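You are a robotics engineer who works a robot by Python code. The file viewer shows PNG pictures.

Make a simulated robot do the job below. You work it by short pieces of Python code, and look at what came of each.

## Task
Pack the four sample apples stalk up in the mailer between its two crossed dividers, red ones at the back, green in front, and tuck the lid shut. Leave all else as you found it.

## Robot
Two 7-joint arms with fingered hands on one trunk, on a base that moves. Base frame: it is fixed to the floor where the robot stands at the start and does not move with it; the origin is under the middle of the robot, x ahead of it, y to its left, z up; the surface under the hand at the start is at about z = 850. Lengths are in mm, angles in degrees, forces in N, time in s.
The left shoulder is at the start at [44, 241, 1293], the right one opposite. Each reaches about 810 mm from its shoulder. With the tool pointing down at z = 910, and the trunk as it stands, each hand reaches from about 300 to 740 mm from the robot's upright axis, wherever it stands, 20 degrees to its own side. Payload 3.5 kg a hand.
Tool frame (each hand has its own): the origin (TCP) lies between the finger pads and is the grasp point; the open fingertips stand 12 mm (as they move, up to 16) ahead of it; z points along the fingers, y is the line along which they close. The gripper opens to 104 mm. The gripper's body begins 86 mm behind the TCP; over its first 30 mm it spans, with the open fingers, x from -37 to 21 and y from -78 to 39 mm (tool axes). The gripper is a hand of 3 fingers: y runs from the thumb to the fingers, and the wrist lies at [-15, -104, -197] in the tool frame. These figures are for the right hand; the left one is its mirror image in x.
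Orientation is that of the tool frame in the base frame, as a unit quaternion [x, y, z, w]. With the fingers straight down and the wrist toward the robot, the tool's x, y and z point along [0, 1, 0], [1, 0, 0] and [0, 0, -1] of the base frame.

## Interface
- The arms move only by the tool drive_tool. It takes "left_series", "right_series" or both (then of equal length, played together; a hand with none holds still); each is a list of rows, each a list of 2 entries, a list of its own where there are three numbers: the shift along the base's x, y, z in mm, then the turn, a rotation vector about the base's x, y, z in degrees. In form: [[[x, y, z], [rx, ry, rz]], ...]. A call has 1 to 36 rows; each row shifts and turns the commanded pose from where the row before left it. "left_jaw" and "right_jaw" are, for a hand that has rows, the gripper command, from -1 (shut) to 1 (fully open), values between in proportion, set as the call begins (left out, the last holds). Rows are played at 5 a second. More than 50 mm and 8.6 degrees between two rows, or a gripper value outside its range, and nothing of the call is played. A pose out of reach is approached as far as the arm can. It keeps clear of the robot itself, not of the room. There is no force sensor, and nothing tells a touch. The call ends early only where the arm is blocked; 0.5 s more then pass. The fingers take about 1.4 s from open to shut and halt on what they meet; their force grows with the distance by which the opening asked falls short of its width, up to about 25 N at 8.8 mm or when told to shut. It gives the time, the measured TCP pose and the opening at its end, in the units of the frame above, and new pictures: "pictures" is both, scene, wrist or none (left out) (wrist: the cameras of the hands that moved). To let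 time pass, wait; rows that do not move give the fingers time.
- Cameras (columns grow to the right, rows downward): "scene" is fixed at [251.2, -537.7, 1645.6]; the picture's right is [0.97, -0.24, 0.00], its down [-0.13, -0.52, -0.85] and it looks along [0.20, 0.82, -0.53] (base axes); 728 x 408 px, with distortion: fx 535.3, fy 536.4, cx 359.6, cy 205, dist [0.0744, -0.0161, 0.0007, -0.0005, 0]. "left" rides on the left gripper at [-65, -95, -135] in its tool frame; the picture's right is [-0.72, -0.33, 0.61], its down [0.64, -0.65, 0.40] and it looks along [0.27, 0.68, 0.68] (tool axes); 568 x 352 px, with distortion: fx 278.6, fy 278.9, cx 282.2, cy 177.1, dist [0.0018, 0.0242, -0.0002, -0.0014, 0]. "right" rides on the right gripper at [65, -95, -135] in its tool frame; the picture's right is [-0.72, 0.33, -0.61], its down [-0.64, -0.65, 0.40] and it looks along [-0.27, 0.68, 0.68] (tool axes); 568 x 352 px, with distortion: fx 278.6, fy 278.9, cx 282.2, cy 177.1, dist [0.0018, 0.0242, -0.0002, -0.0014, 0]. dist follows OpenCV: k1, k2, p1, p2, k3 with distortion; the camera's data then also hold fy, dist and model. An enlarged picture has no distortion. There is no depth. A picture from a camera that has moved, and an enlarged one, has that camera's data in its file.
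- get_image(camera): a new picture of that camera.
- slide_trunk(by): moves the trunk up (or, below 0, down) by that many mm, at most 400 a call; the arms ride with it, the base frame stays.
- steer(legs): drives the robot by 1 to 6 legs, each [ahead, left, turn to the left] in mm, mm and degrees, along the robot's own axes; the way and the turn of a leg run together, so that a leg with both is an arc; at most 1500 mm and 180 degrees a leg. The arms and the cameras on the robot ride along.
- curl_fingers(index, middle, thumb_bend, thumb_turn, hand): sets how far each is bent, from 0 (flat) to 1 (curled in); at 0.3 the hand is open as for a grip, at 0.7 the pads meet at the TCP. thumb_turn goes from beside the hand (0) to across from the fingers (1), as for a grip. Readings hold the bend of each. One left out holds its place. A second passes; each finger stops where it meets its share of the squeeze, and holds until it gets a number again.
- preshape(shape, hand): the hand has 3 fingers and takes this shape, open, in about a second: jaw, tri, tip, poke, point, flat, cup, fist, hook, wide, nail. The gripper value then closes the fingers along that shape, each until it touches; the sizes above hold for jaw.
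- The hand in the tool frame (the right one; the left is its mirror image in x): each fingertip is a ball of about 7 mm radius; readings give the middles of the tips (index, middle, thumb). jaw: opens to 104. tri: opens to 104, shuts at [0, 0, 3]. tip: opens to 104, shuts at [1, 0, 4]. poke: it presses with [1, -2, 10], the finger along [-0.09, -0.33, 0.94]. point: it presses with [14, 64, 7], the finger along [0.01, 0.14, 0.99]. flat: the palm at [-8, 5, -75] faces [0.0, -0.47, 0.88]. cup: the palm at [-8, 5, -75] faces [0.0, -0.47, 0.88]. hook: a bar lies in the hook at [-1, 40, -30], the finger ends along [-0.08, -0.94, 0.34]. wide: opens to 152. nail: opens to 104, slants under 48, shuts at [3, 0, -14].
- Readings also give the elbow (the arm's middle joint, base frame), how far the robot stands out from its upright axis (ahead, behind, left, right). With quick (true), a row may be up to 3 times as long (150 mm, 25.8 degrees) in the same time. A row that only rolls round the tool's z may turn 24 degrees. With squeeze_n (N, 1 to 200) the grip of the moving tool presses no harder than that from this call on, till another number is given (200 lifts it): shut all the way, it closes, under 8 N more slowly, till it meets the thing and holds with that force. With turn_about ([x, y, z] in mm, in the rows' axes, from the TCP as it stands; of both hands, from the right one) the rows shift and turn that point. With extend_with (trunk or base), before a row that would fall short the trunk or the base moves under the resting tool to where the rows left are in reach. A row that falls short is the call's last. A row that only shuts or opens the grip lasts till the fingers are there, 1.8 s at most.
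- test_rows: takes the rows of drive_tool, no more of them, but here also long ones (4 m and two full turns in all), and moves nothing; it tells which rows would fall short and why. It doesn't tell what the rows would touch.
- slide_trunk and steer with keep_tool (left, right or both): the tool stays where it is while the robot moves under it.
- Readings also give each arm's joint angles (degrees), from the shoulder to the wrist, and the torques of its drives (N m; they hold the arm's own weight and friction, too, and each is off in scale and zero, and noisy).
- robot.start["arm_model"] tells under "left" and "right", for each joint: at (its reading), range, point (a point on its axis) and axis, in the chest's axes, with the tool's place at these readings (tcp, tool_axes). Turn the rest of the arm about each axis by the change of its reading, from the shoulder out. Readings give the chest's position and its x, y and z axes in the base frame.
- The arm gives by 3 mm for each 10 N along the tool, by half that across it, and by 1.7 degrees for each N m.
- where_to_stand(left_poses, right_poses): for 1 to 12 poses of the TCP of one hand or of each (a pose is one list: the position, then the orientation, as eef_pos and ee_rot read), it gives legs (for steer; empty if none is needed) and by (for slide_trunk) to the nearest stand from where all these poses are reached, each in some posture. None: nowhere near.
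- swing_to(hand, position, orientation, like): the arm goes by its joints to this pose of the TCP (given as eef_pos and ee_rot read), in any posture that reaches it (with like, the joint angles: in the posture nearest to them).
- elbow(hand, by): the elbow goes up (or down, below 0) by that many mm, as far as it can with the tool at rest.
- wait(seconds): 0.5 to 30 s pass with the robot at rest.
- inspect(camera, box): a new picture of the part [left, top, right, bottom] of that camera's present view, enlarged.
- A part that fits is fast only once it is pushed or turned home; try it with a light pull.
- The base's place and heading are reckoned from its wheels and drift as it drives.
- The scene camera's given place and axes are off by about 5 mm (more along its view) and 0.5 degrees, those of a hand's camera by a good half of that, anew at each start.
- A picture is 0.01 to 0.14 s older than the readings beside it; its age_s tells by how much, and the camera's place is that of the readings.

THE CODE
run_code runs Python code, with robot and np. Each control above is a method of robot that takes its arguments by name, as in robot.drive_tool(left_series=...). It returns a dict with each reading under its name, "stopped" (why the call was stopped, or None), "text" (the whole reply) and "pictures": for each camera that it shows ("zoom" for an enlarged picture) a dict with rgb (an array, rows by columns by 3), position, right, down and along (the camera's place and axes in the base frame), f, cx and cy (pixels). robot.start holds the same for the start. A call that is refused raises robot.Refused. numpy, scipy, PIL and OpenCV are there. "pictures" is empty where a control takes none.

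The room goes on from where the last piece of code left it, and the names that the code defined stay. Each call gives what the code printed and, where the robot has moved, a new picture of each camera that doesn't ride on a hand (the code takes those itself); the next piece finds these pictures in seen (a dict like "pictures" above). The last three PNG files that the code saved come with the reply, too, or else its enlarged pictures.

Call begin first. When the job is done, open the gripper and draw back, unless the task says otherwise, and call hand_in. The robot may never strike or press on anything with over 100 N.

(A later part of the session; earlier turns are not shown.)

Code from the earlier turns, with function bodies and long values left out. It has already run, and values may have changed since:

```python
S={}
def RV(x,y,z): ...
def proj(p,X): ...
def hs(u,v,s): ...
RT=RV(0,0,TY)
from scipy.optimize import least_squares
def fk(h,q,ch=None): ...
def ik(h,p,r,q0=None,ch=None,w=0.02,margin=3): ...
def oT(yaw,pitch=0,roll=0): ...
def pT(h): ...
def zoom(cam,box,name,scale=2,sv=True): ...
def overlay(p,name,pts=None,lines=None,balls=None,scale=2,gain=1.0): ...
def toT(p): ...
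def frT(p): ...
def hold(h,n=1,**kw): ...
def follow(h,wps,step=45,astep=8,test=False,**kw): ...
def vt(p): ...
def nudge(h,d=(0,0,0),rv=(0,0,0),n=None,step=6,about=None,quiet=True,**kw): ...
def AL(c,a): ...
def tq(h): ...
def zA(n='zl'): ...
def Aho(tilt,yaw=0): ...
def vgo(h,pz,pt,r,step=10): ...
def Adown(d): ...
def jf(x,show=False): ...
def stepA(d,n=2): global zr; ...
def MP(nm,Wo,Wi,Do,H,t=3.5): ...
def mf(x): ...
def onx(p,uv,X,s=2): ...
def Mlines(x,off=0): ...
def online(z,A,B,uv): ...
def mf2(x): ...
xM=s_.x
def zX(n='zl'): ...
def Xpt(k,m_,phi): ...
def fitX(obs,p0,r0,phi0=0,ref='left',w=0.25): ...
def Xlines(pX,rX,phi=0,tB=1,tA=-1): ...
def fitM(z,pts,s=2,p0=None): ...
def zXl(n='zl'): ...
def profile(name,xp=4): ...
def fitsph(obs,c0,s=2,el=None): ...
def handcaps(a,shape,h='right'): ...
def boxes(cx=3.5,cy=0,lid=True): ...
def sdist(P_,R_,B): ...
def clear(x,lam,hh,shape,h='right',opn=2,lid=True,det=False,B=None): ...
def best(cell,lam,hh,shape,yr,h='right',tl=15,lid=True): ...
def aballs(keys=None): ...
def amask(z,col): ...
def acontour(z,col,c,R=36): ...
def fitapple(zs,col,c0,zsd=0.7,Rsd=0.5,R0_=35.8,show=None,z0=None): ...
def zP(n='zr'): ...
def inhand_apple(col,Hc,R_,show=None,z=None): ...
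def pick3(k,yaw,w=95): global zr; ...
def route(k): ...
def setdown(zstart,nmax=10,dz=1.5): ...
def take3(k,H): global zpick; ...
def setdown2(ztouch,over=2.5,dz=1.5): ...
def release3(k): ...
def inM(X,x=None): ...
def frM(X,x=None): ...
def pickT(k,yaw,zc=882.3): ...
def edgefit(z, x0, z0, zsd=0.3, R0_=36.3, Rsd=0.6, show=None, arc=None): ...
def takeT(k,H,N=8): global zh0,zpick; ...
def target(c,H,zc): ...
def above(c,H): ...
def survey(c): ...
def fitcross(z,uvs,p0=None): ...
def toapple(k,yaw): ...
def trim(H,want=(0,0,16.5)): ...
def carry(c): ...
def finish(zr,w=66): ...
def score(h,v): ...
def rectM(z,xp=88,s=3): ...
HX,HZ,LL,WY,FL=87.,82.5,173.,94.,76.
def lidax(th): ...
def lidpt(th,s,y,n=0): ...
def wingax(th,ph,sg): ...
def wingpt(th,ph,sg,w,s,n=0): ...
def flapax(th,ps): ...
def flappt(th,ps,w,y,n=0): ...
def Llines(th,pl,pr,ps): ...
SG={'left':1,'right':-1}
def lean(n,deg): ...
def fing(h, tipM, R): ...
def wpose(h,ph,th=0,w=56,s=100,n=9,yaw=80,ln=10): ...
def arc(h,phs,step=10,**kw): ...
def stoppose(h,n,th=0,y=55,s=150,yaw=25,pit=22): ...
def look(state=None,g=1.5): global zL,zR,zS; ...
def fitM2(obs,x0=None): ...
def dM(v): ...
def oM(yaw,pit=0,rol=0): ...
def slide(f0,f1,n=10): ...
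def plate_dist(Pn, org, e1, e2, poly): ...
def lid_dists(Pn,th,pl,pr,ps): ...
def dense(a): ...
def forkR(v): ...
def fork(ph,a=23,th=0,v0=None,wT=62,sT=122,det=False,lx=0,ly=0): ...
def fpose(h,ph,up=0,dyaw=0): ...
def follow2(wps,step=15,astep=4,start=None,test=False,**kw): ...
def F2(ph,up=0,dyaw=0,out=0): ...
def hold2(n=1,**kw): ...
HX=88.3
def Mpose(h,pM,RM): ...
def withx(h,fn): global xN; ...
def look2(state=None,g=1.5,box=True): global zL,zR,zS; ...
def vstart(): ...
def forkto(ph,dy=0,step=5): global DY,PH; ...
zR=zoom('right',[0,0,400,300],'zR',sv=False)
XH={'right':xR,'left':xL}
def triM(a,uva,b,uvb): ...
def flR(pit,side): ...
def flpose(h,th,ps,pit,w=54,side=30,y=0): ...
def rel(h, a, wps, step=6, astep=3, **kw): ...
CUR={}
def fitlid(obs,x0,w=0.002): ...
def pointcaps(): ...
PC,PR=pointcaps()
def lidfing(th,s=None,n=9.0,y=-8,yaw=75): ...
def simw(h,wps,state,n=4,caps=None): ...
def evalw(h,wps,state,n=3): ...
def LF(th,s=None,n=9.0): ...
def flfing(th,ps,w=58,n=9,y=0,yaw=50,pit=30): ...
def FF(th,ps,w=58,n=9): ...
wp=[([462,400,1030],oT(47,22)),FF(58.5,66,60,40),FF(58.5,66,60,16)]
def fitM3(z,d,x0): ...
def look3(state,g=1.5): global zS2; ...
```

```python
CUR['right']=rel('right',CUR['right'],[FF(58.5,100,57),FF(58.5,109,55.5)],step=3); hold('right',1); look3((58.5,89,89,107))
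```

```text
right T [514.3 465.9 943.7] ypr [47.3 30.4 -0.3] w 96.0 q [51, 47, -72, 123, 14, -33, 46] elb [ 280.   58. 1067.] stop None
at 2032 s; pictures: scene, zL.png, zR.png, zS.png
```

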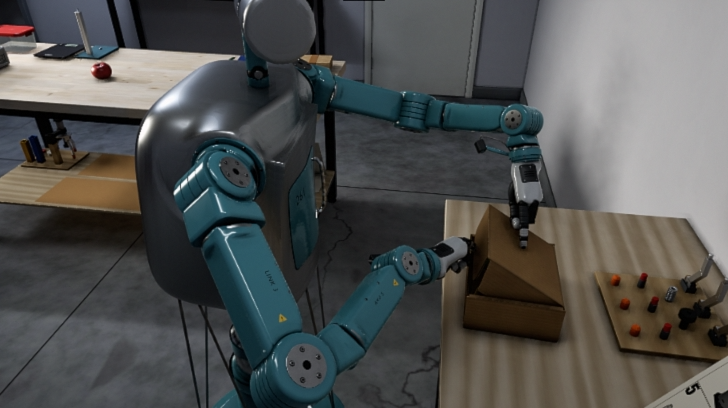

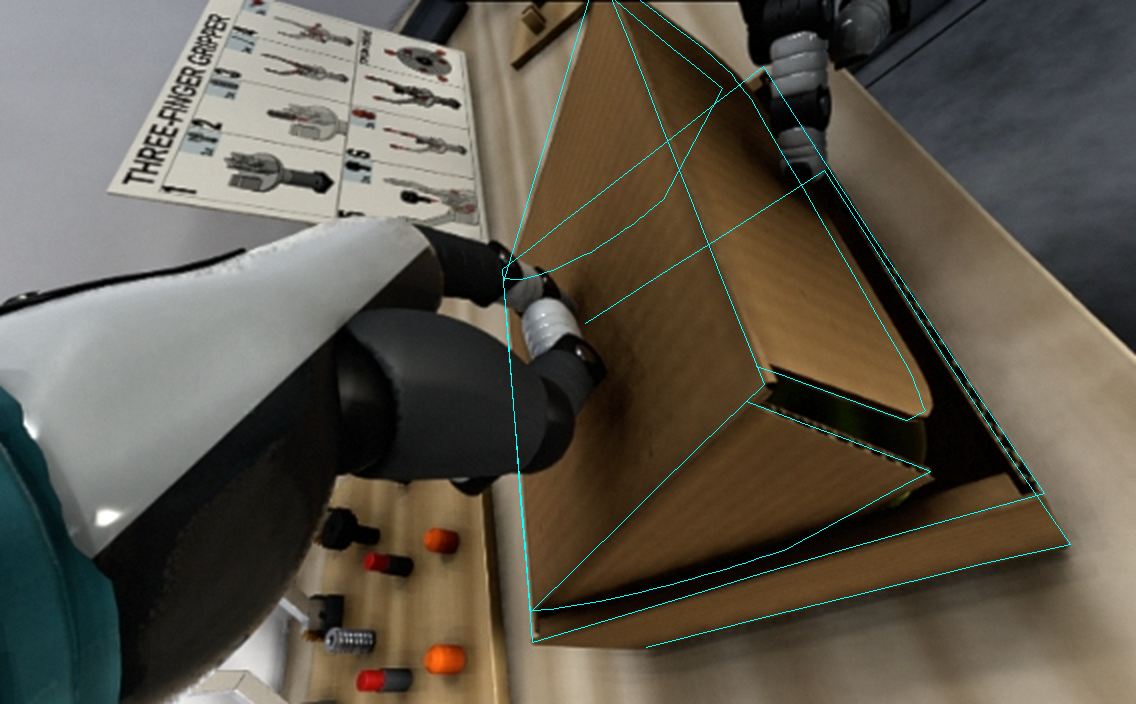

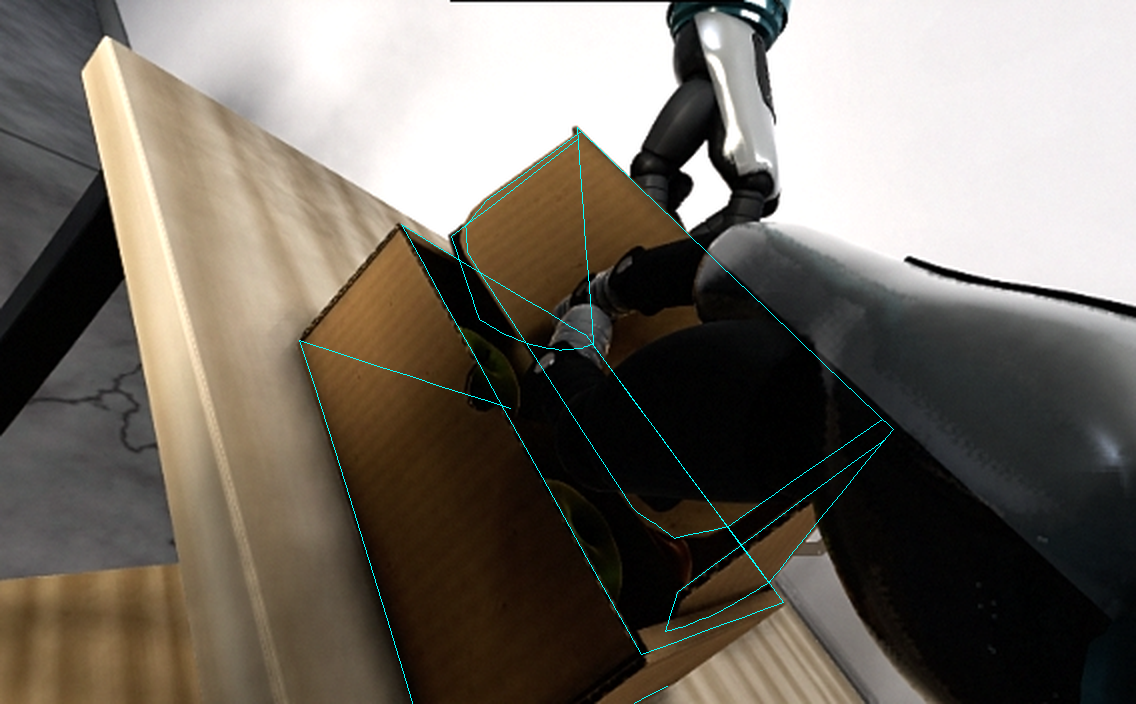

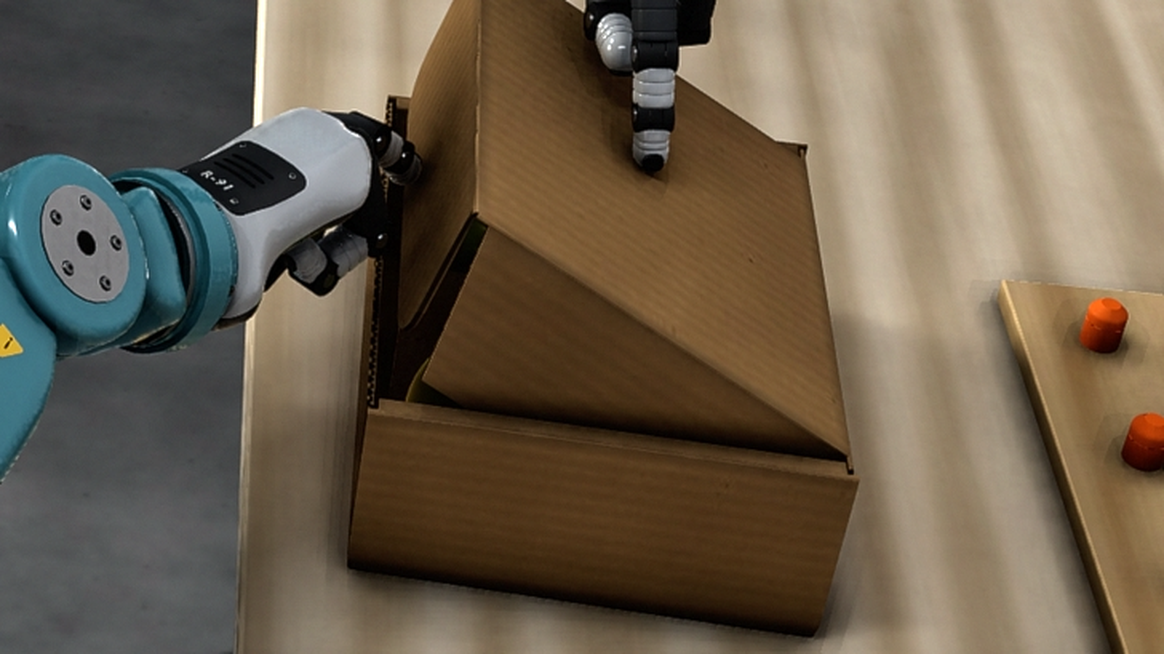

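```python
TH=58.5; PS=109; WW=55.5
def down2(th,ps=None,w=None,step=2.5):
    global TH,PS,WW
    ps=PS if ps is None else ps; w=WW if w is None else w
    a={'left':LF(TH,91),'right':FF(TH,PS,WW)}; b={'left':LF(th,91),'right':FF(th,ps,w)}
    follow2([b],step=step,astep=3,start=a); TH,PS,WW=th,ps,w; hold2(1); print(tq('left').round(1),tq('right').round(1))
print(tq('left').round(1),tq('right').round(1))
down2(63.5); look3((63.5,89,89,106))
zz=zoom('left',[370,20,540,260],'zz',sv=False); overlay(zz,'zR',gain=2.0)
```

```text
[16.   1.2  3.7  2.5  0.4  0.3  0.1] [ 9.5  3.9  5.8  1.3 -0.4 -0.   0.3]
[15.6  0.6  3.7  2.4  0.4  0.3  0.1] [10.1  3.6  5.   1.9 -0.3  0.2  0.2]
at 2034 s; pictures: scene, zL.png, zS.png, zR.png
```

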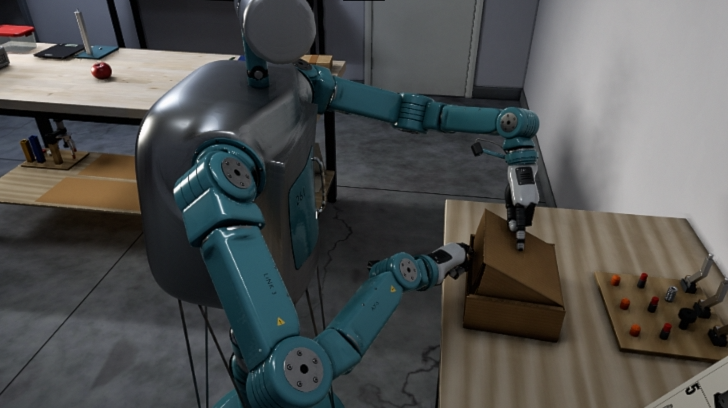

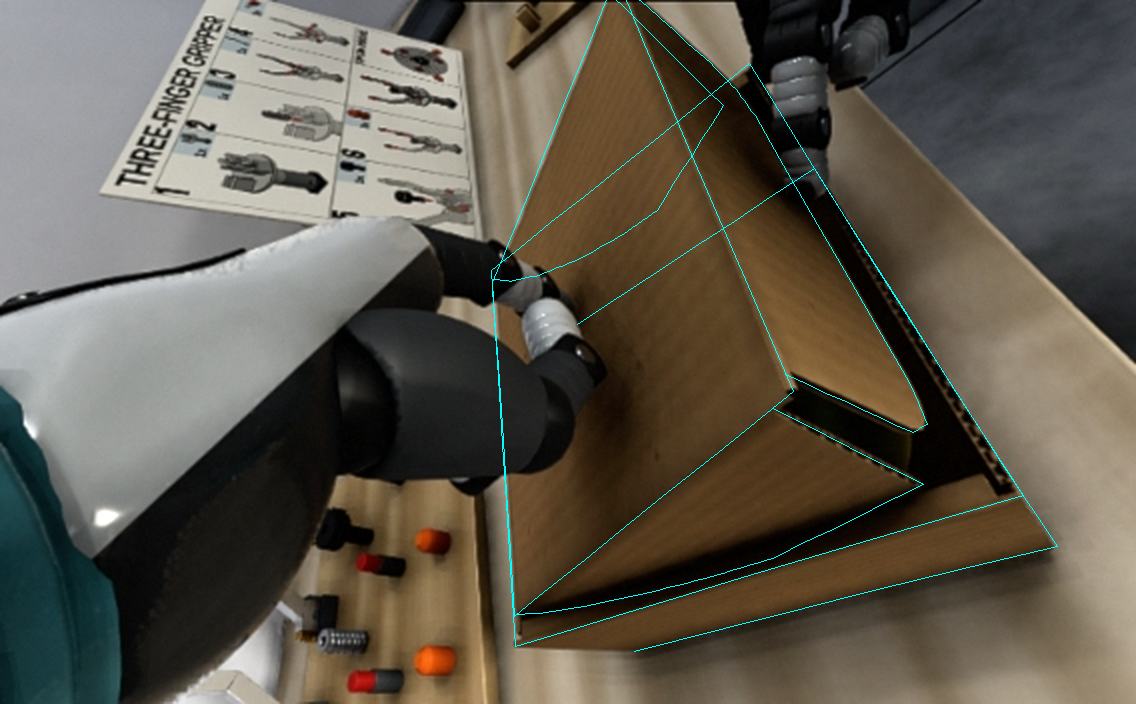

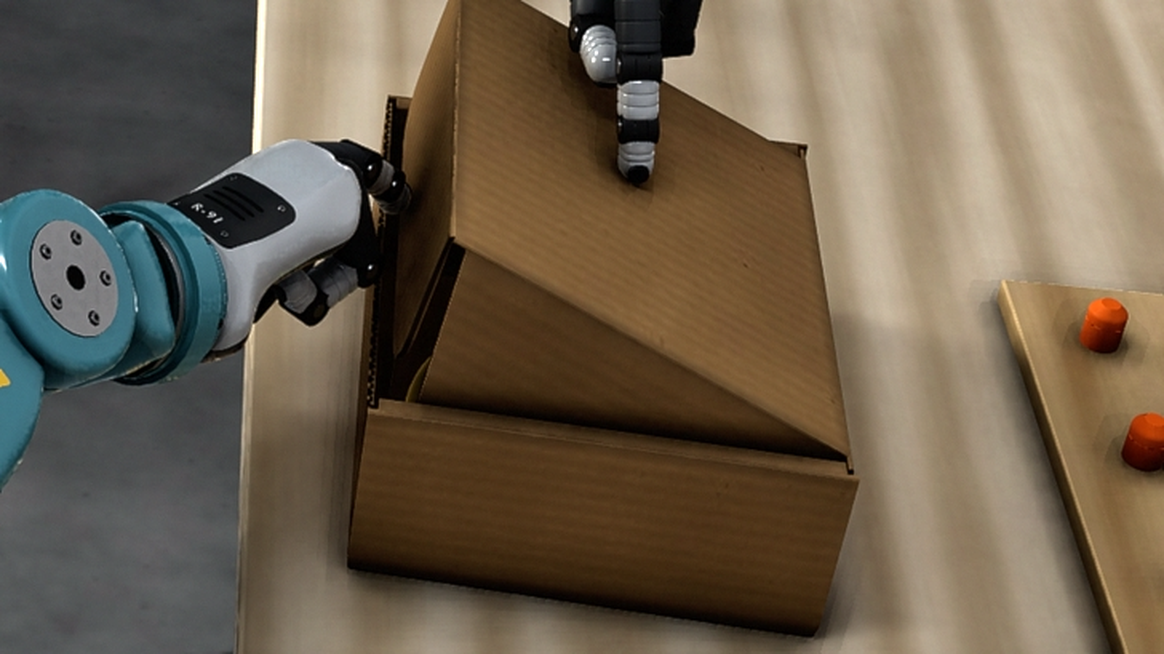

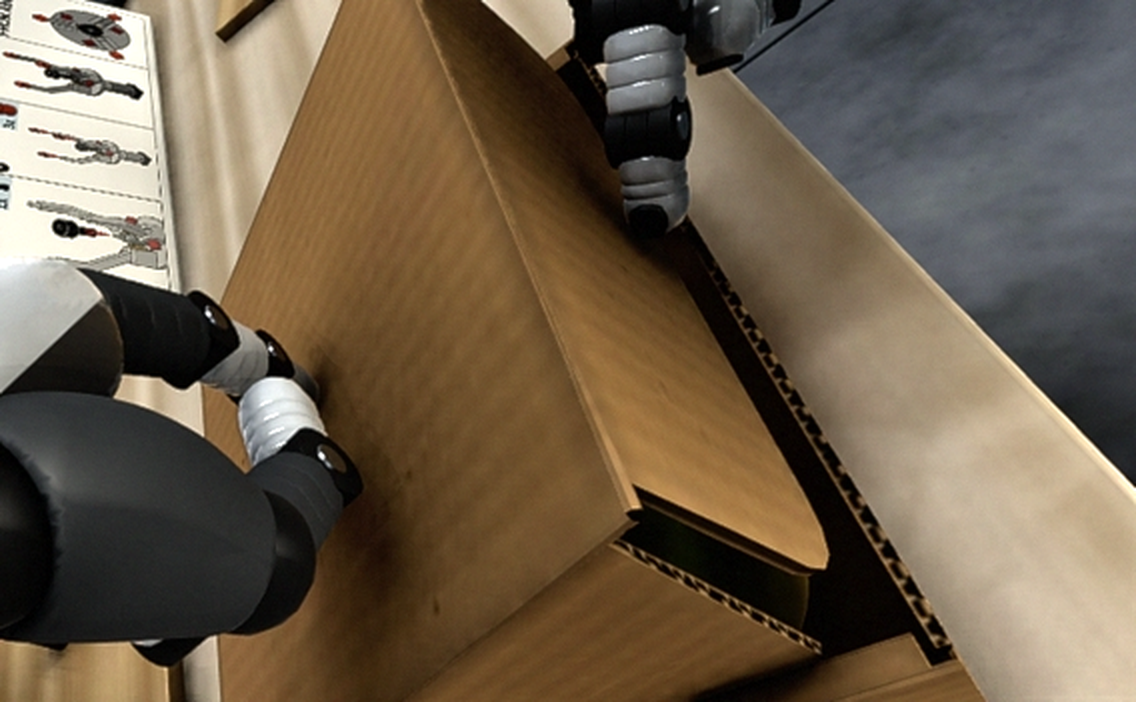

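```python
down2(67.2,106.5,54.5); look3((67.2,89,89,103.5))
zz=zoom('left',[370,20,540,260],'zz',sv=False); overlay(zz,'zL',gain=2.0); overlay(zR,'zR',gain=1.8)
```

```text
[15.6  0.6  3.7  2.4  0.3  0.2  0.1] [ 9.3  3.7  5.1  2.  -0.3  0.2  0.3]
at 2036 s; pictures: scene, zS.png, zL.png, zR.png
```

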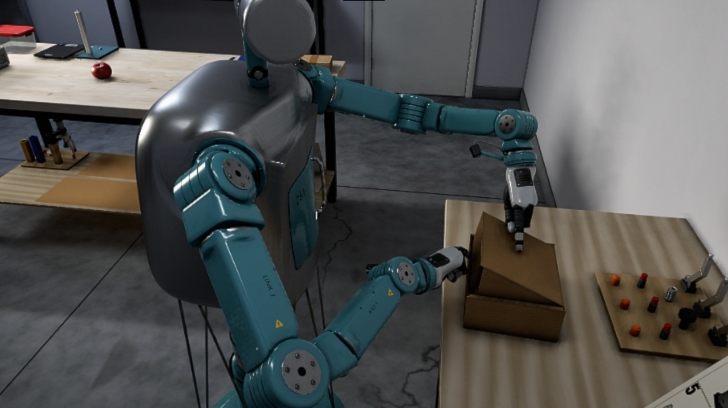

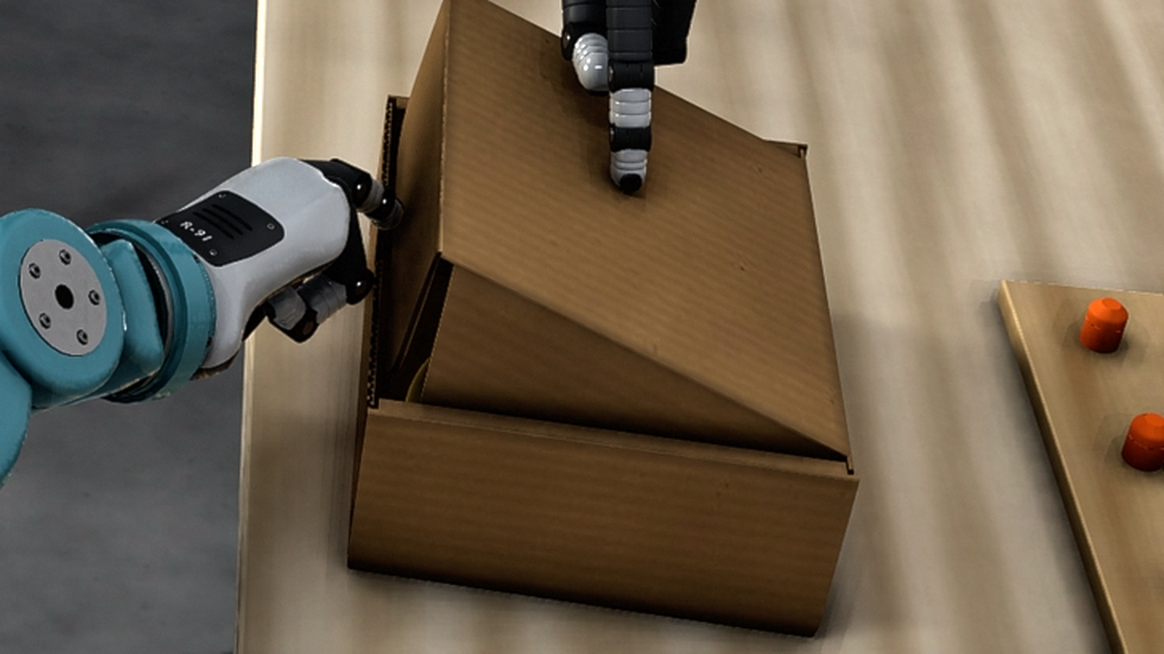

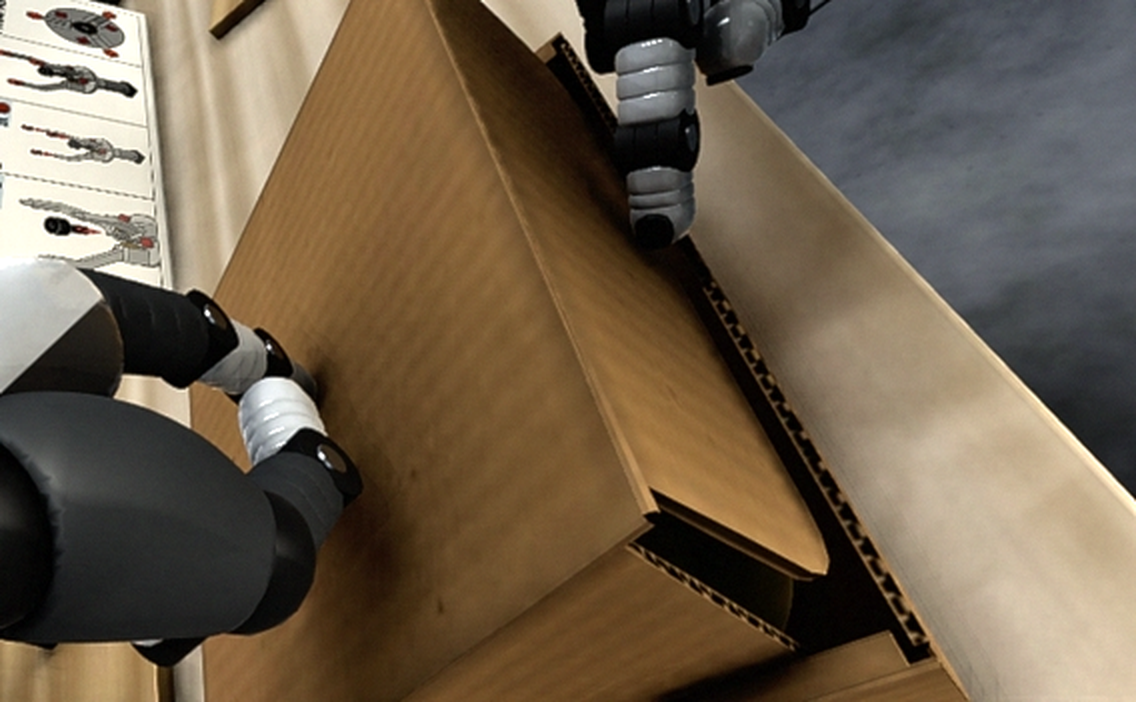

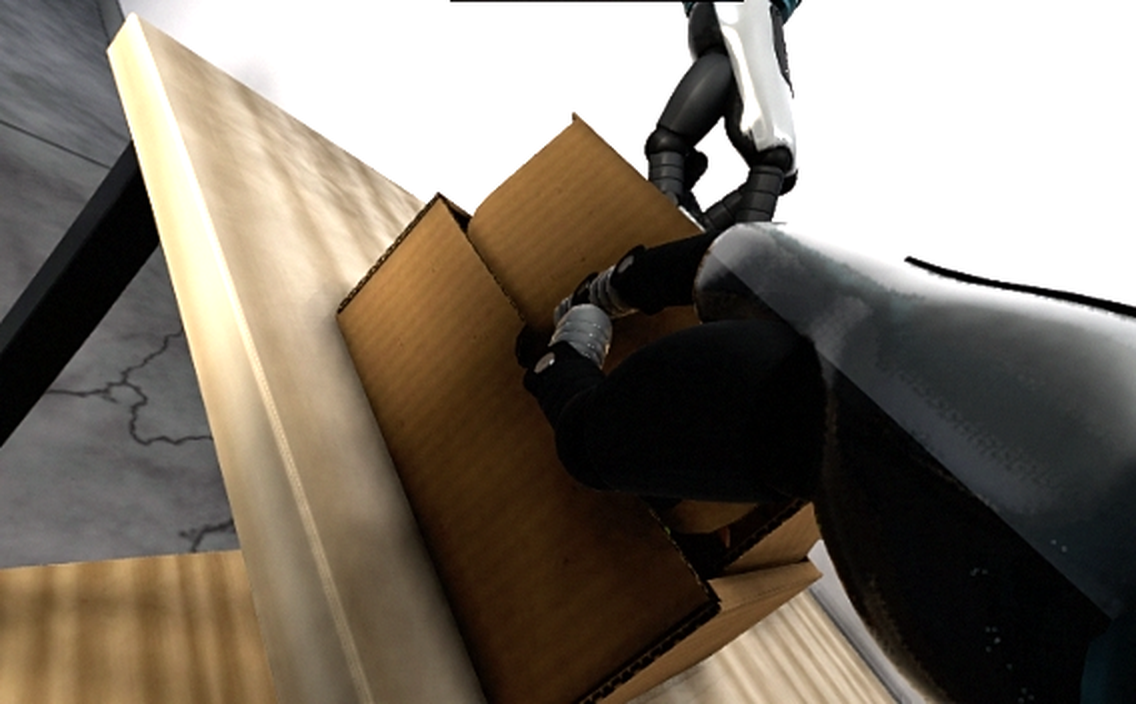

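```python
nudge('right',dM([-8,0,2]),step=2); nudge('right',dM([-18,0,12]),step=5); hold('right',1); look3((67.2,89,89,102))
zz=zoom('left',[370,20,540,260],'zz',sv=False); overlay(zz,'zL',gain=2.0); overlay(zR,'zR',gain=1.8)
```

```text
at 2039 s; pictures: scene, zS.png, zL.png, zR.png
```

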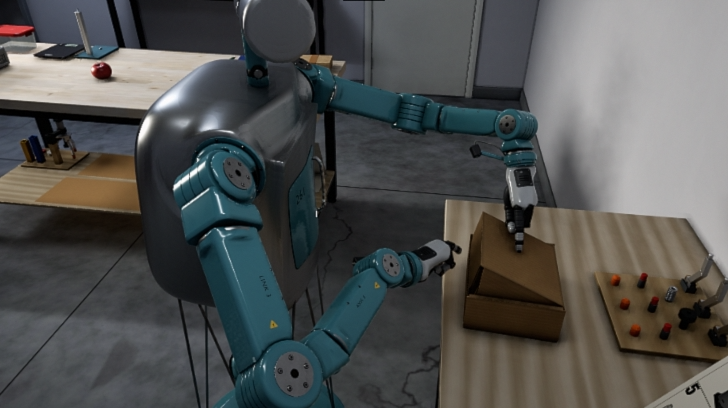

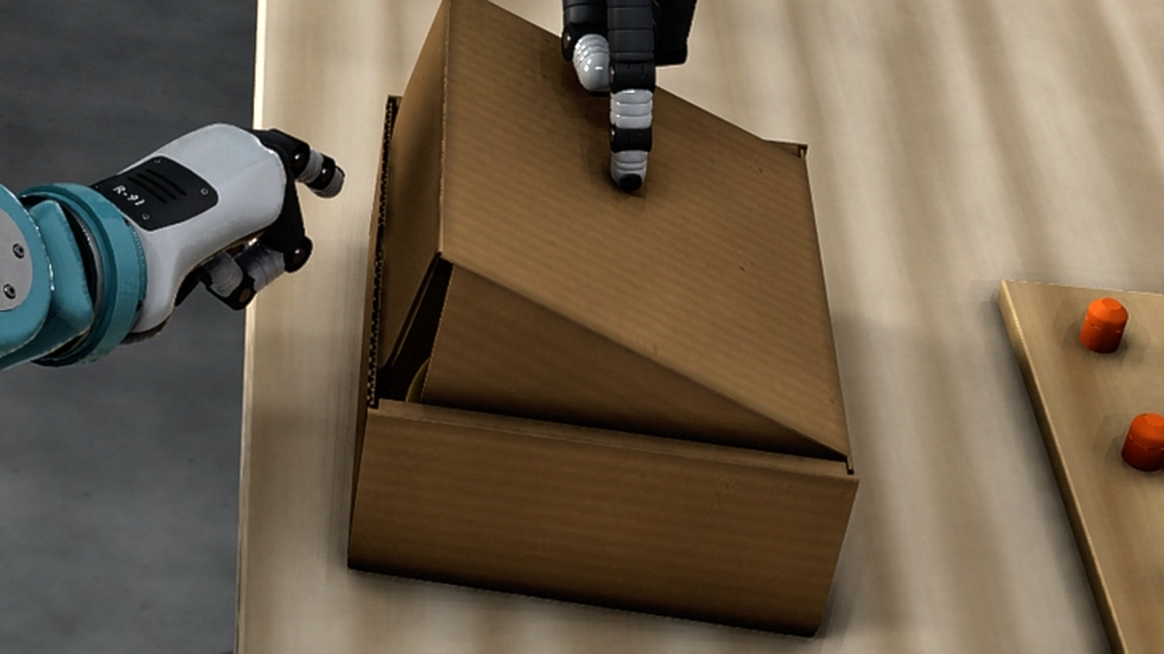

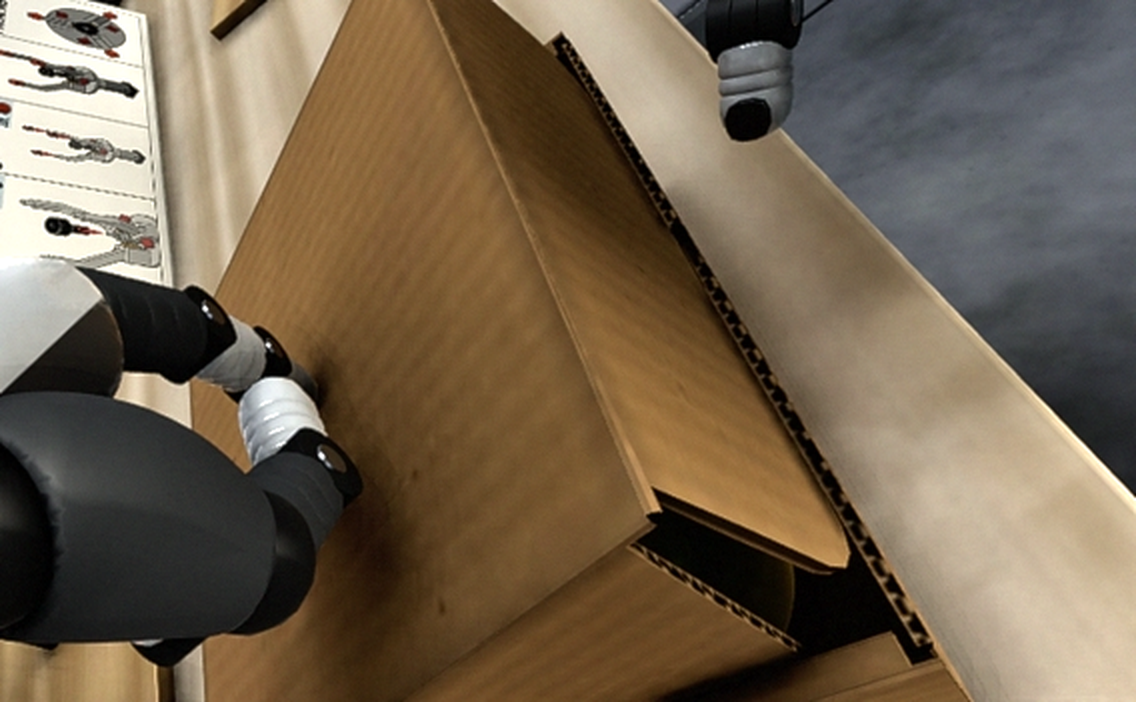

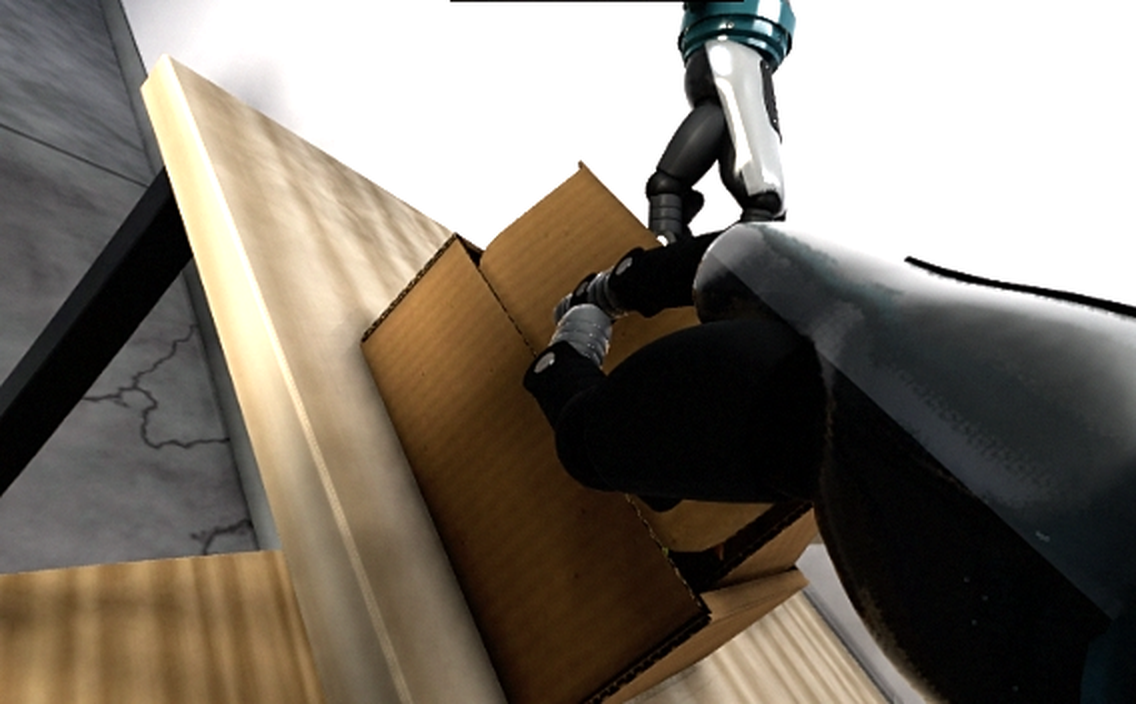

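```python
print(tq('left'), tq('right'))
print(LF(67.2,91)); print(pT('left'))
z=zoom('scene',[440,215,580,345],'s0')
```

```text
[15.22  0.91  3.36  2.5   0.22  0.06  0.09] [ 9.22  2.37  4.5   2.9  -0.25  0.48  0.21]
(array([630.81, 583.29, 979.4 ]), Rotation.from_matrix(array([[ 0.97, -0.24,  0.06],
                            [-0.24, -0.97, -0.03],
                            [ 0.07,  0.02, -1.  ]])))
[629.99 581.78 980.9 ]
at 2039 s; pictures: s0.png
```

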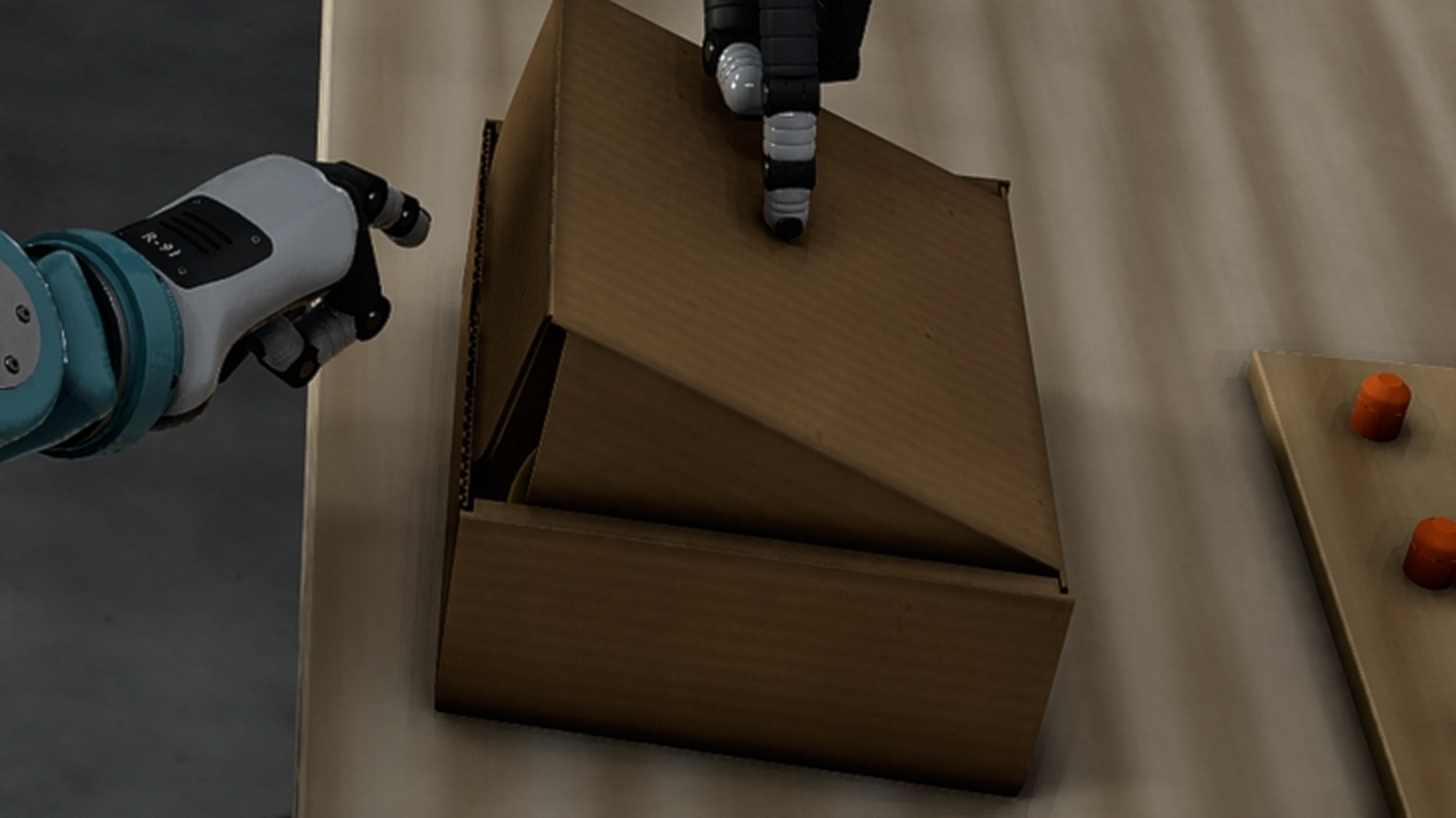

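```python
print(LL,HX,HZ,WY)
cur=LF(67.2,91)
for t in (69,71,73):
    cur=rel('left',cur,[LF(t,91)],step=2)
    print(t,tq('left'))
TH=73
look3((TH,85,85,80))
```

```text
173.0 88.3 82.5 94.0
left T [628.7 581.6 978.1] ypr [-77.9   1.    3.6] w 96.2 q [72, 23, -57, 72, 83, -71, -41] elb [ 381.  844. 1124.] stop None
69 [14.34  1.35  3.03  2.28  0.23  0.01  0.01]
left T [627.4 583.2 974.2] ypr [-77.8   1.1   3.6] w 0.1 q [72, 24, -57, 73, 83, -71, -41] elb [ 381.  845. 1122.] stop None
71 [13.9   1.03  3.13  2.45  0.41 -0.08  0.03]
left T [625.2 582.1 972.3] ypr [-77.8   1.    3.6] w 0.1 q [71, 24, -58, 74, 82, -71, -40] elb [ 378.  842. 1119.] stop None
73 [14.4   1.56  2.95  2.54  0.38 -0.17 -0.02]
at 2042 s; pictures: scene, zL.png, zR.png, zS.png
```

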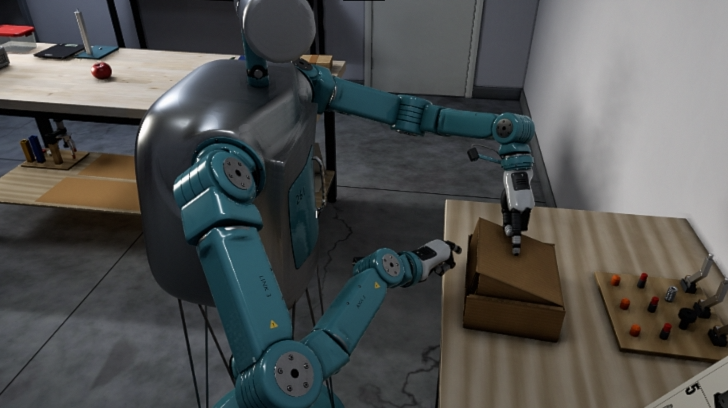

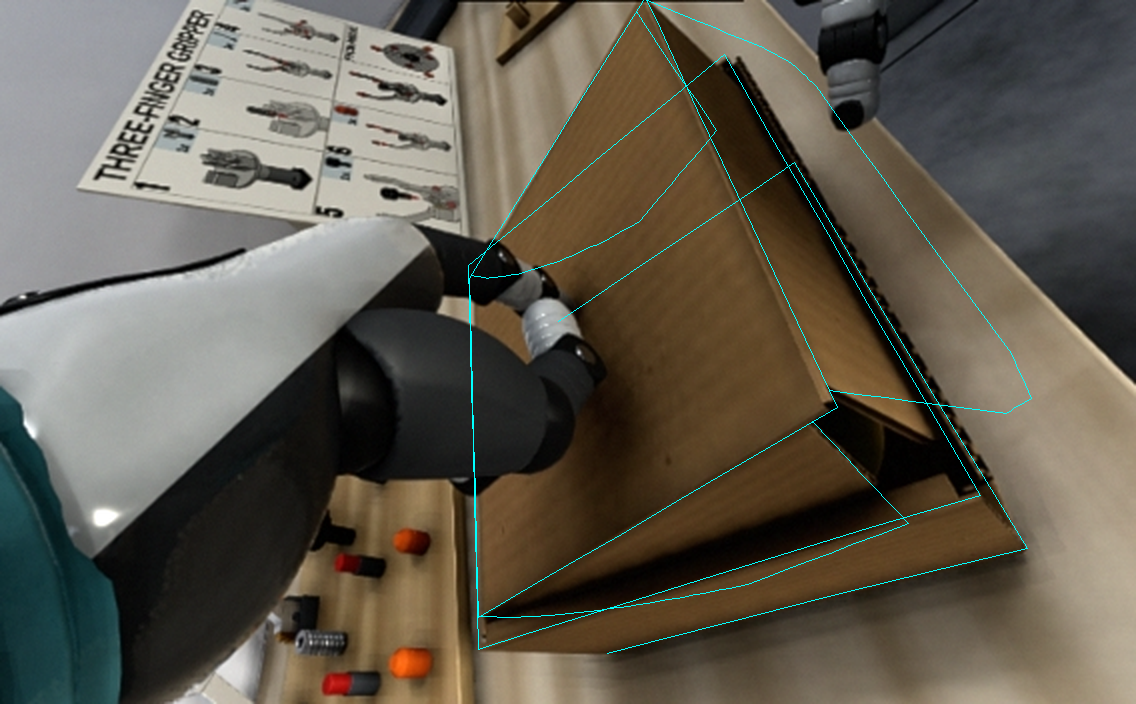

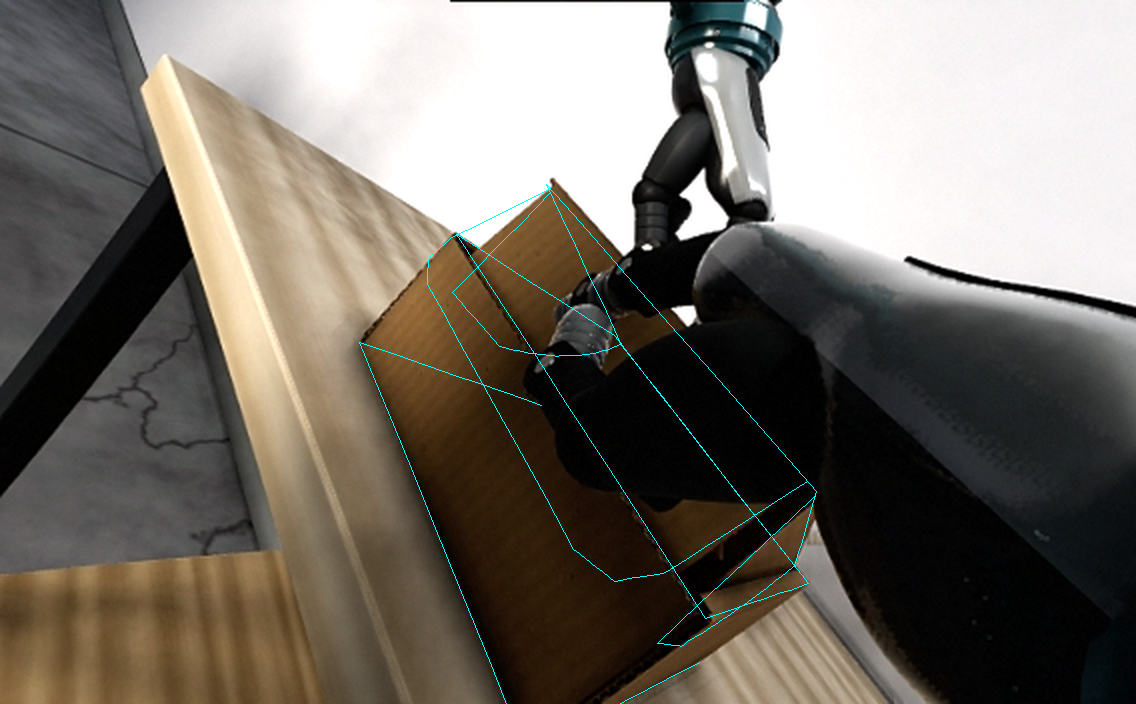

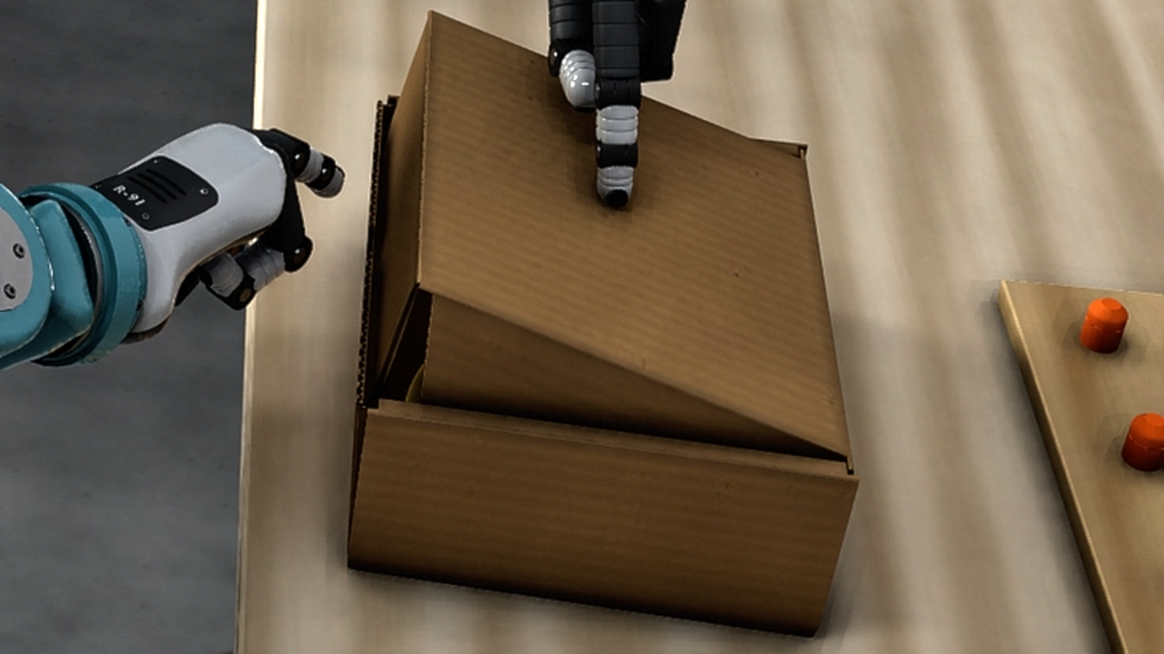

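```python
for t in (75,77,79,81):
    cur=rel('left',cur,[LF(t,91)],step=2)
    q=tq('left'); print(t,q); TH=t
    if q[0]<11: break
look3((TH,85,85,80))
```

```text
left T [625.9 581.3 968.8] ypr [-77.8   1.    3.5] w 0.1 q [71, 24, -58, 74, 82, -71, -40] elb [ 380.  846. 1118.] stop None
75 [14.01  1.64  2.87  2.72  0.26 -0.1   0.06]
left T [624.4 582.4 966.4] ypr [-77.8   1.    3.5] w 0.1 q [71, 24, -58, 74, 82, -70, -41] elb [ 376.  844. 1117.] stop None
77 [14.27  0.98  3.16  2.    0.21 -0.02 -0.03]
left T [624.2 581.9 962.4] ypr [-77.8   1.    3.5] w 0.1 q [70, 24, -58, 74, 82, -70, -40] elb [ 376.  849. 1115.] stop None
79 [14.68  1.49  3.14  2.21  0.16 -0.07  0.01]
left T [622.7 582.2 960.1] ypr [-77.8   1.    3.5] w 95.9 q [70, 24, -58, 74, 82, -70, -41] elb [ 376.  846. 1111.] stop None
81 [13.93  1.15  3.09  1.93  0.11 -0.06 -0.03]
at 2045 s; pictures: scene, zL.png, zR.png, zS.png
```

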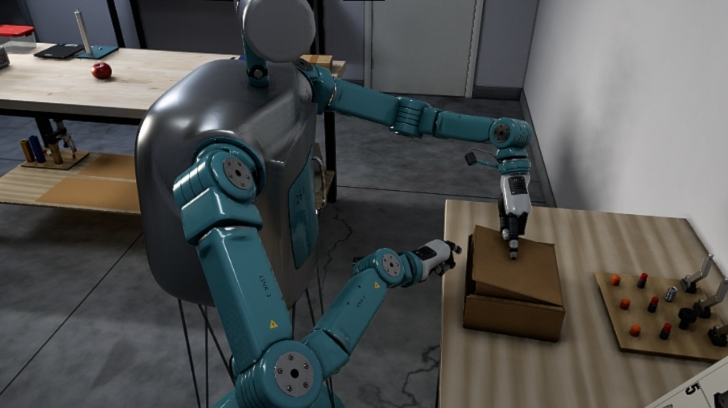

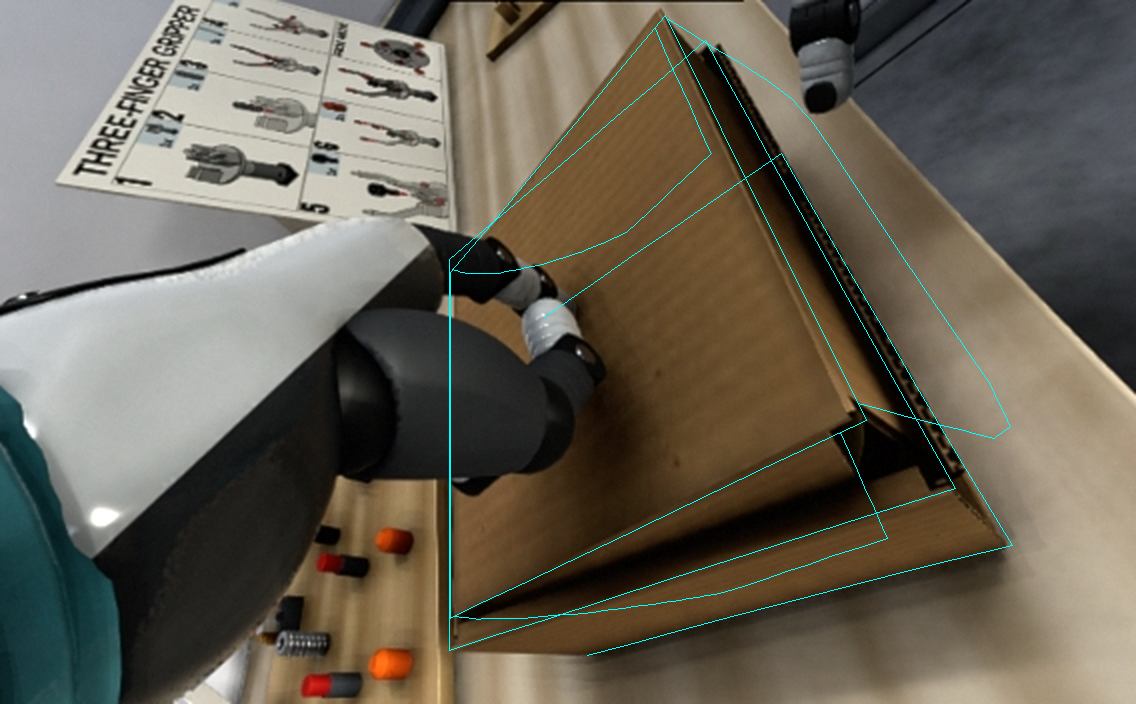

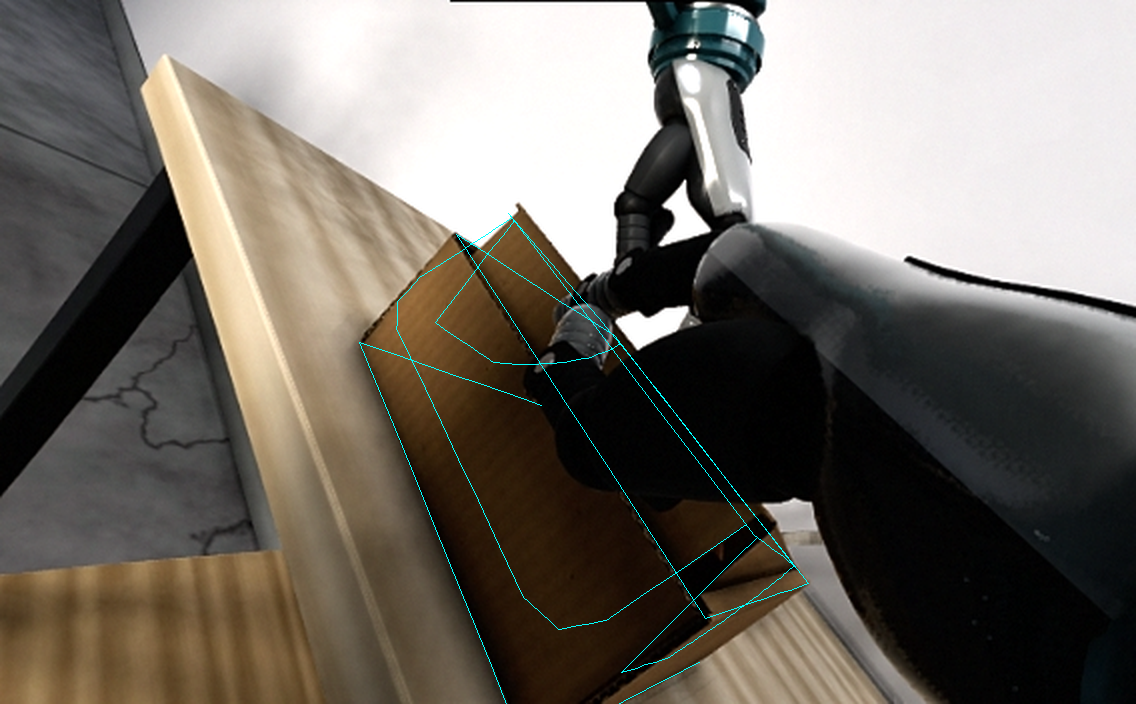

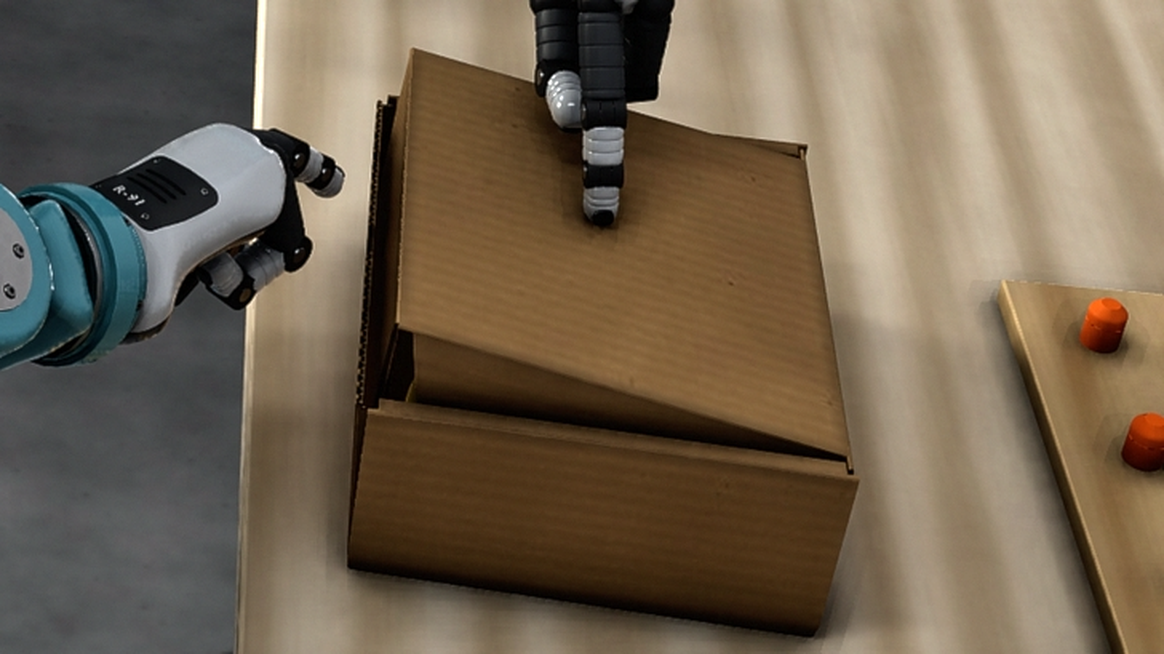

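```python
for t in (83,85,87,88.5,90):
    cur=rel('left',cur,[LF(t,91)],step=2)
    q=tq('left'); print(t,q); TH=t
    if q[0]<11: break
look3((TH,85,85,90))
```

```text
left T [620.7 582.3 957. ] ypr [-77.8   1.    3.5] w 0.0 q [70, 24, -58, 74, 82, -70, -41] elb [ 373.  847. 1113.] stop None
83 [14.3   1.05  3.23  1.91  0.16  0.02 -0.02]
left T [620.7 582.3 953.1] ypr [-77.8   1.    3.5] w 95.9 q [69, 24, -58, 75, 82, -69, -41] elb [ 375.  847. 1109.] stop None
85 [14.37  0.95  3.09  2.06  0.18  0.09 -0.01]
left T [619.5 583.1 949.4] ypr [-77.9   1.    3.5] w 95.9 q [69, 24, -58, 74, 81, -69, -41] elb [ 375.  851. 1109.] stop None
87 [14.48  0.92  3.51  2.26  0.22  0.18  0.01]
left T [619.1 582.  946.7] ypr [-77.9   1.    3.5] w 95.9 q [69, 24, -58, 74, 81, -69, -41] elb [ 370.  847. 1105.] stop None
88.5 [14.36  1.    3.22  2.06  0.09  0.2   0.03]
left T [619.5 582.6 944.7] ypr [-77.9   1.    3.5] w 95.9 q [68, 24, -58, 74, 81, -69, -41] elb [ 371.  849. 1104.] stop None
90 [14.62  1.29  3.32  2.12  0.11  0.15  0.07]
at 2049 s; pictures: scene, zL.png, zR.png, zS.png
```

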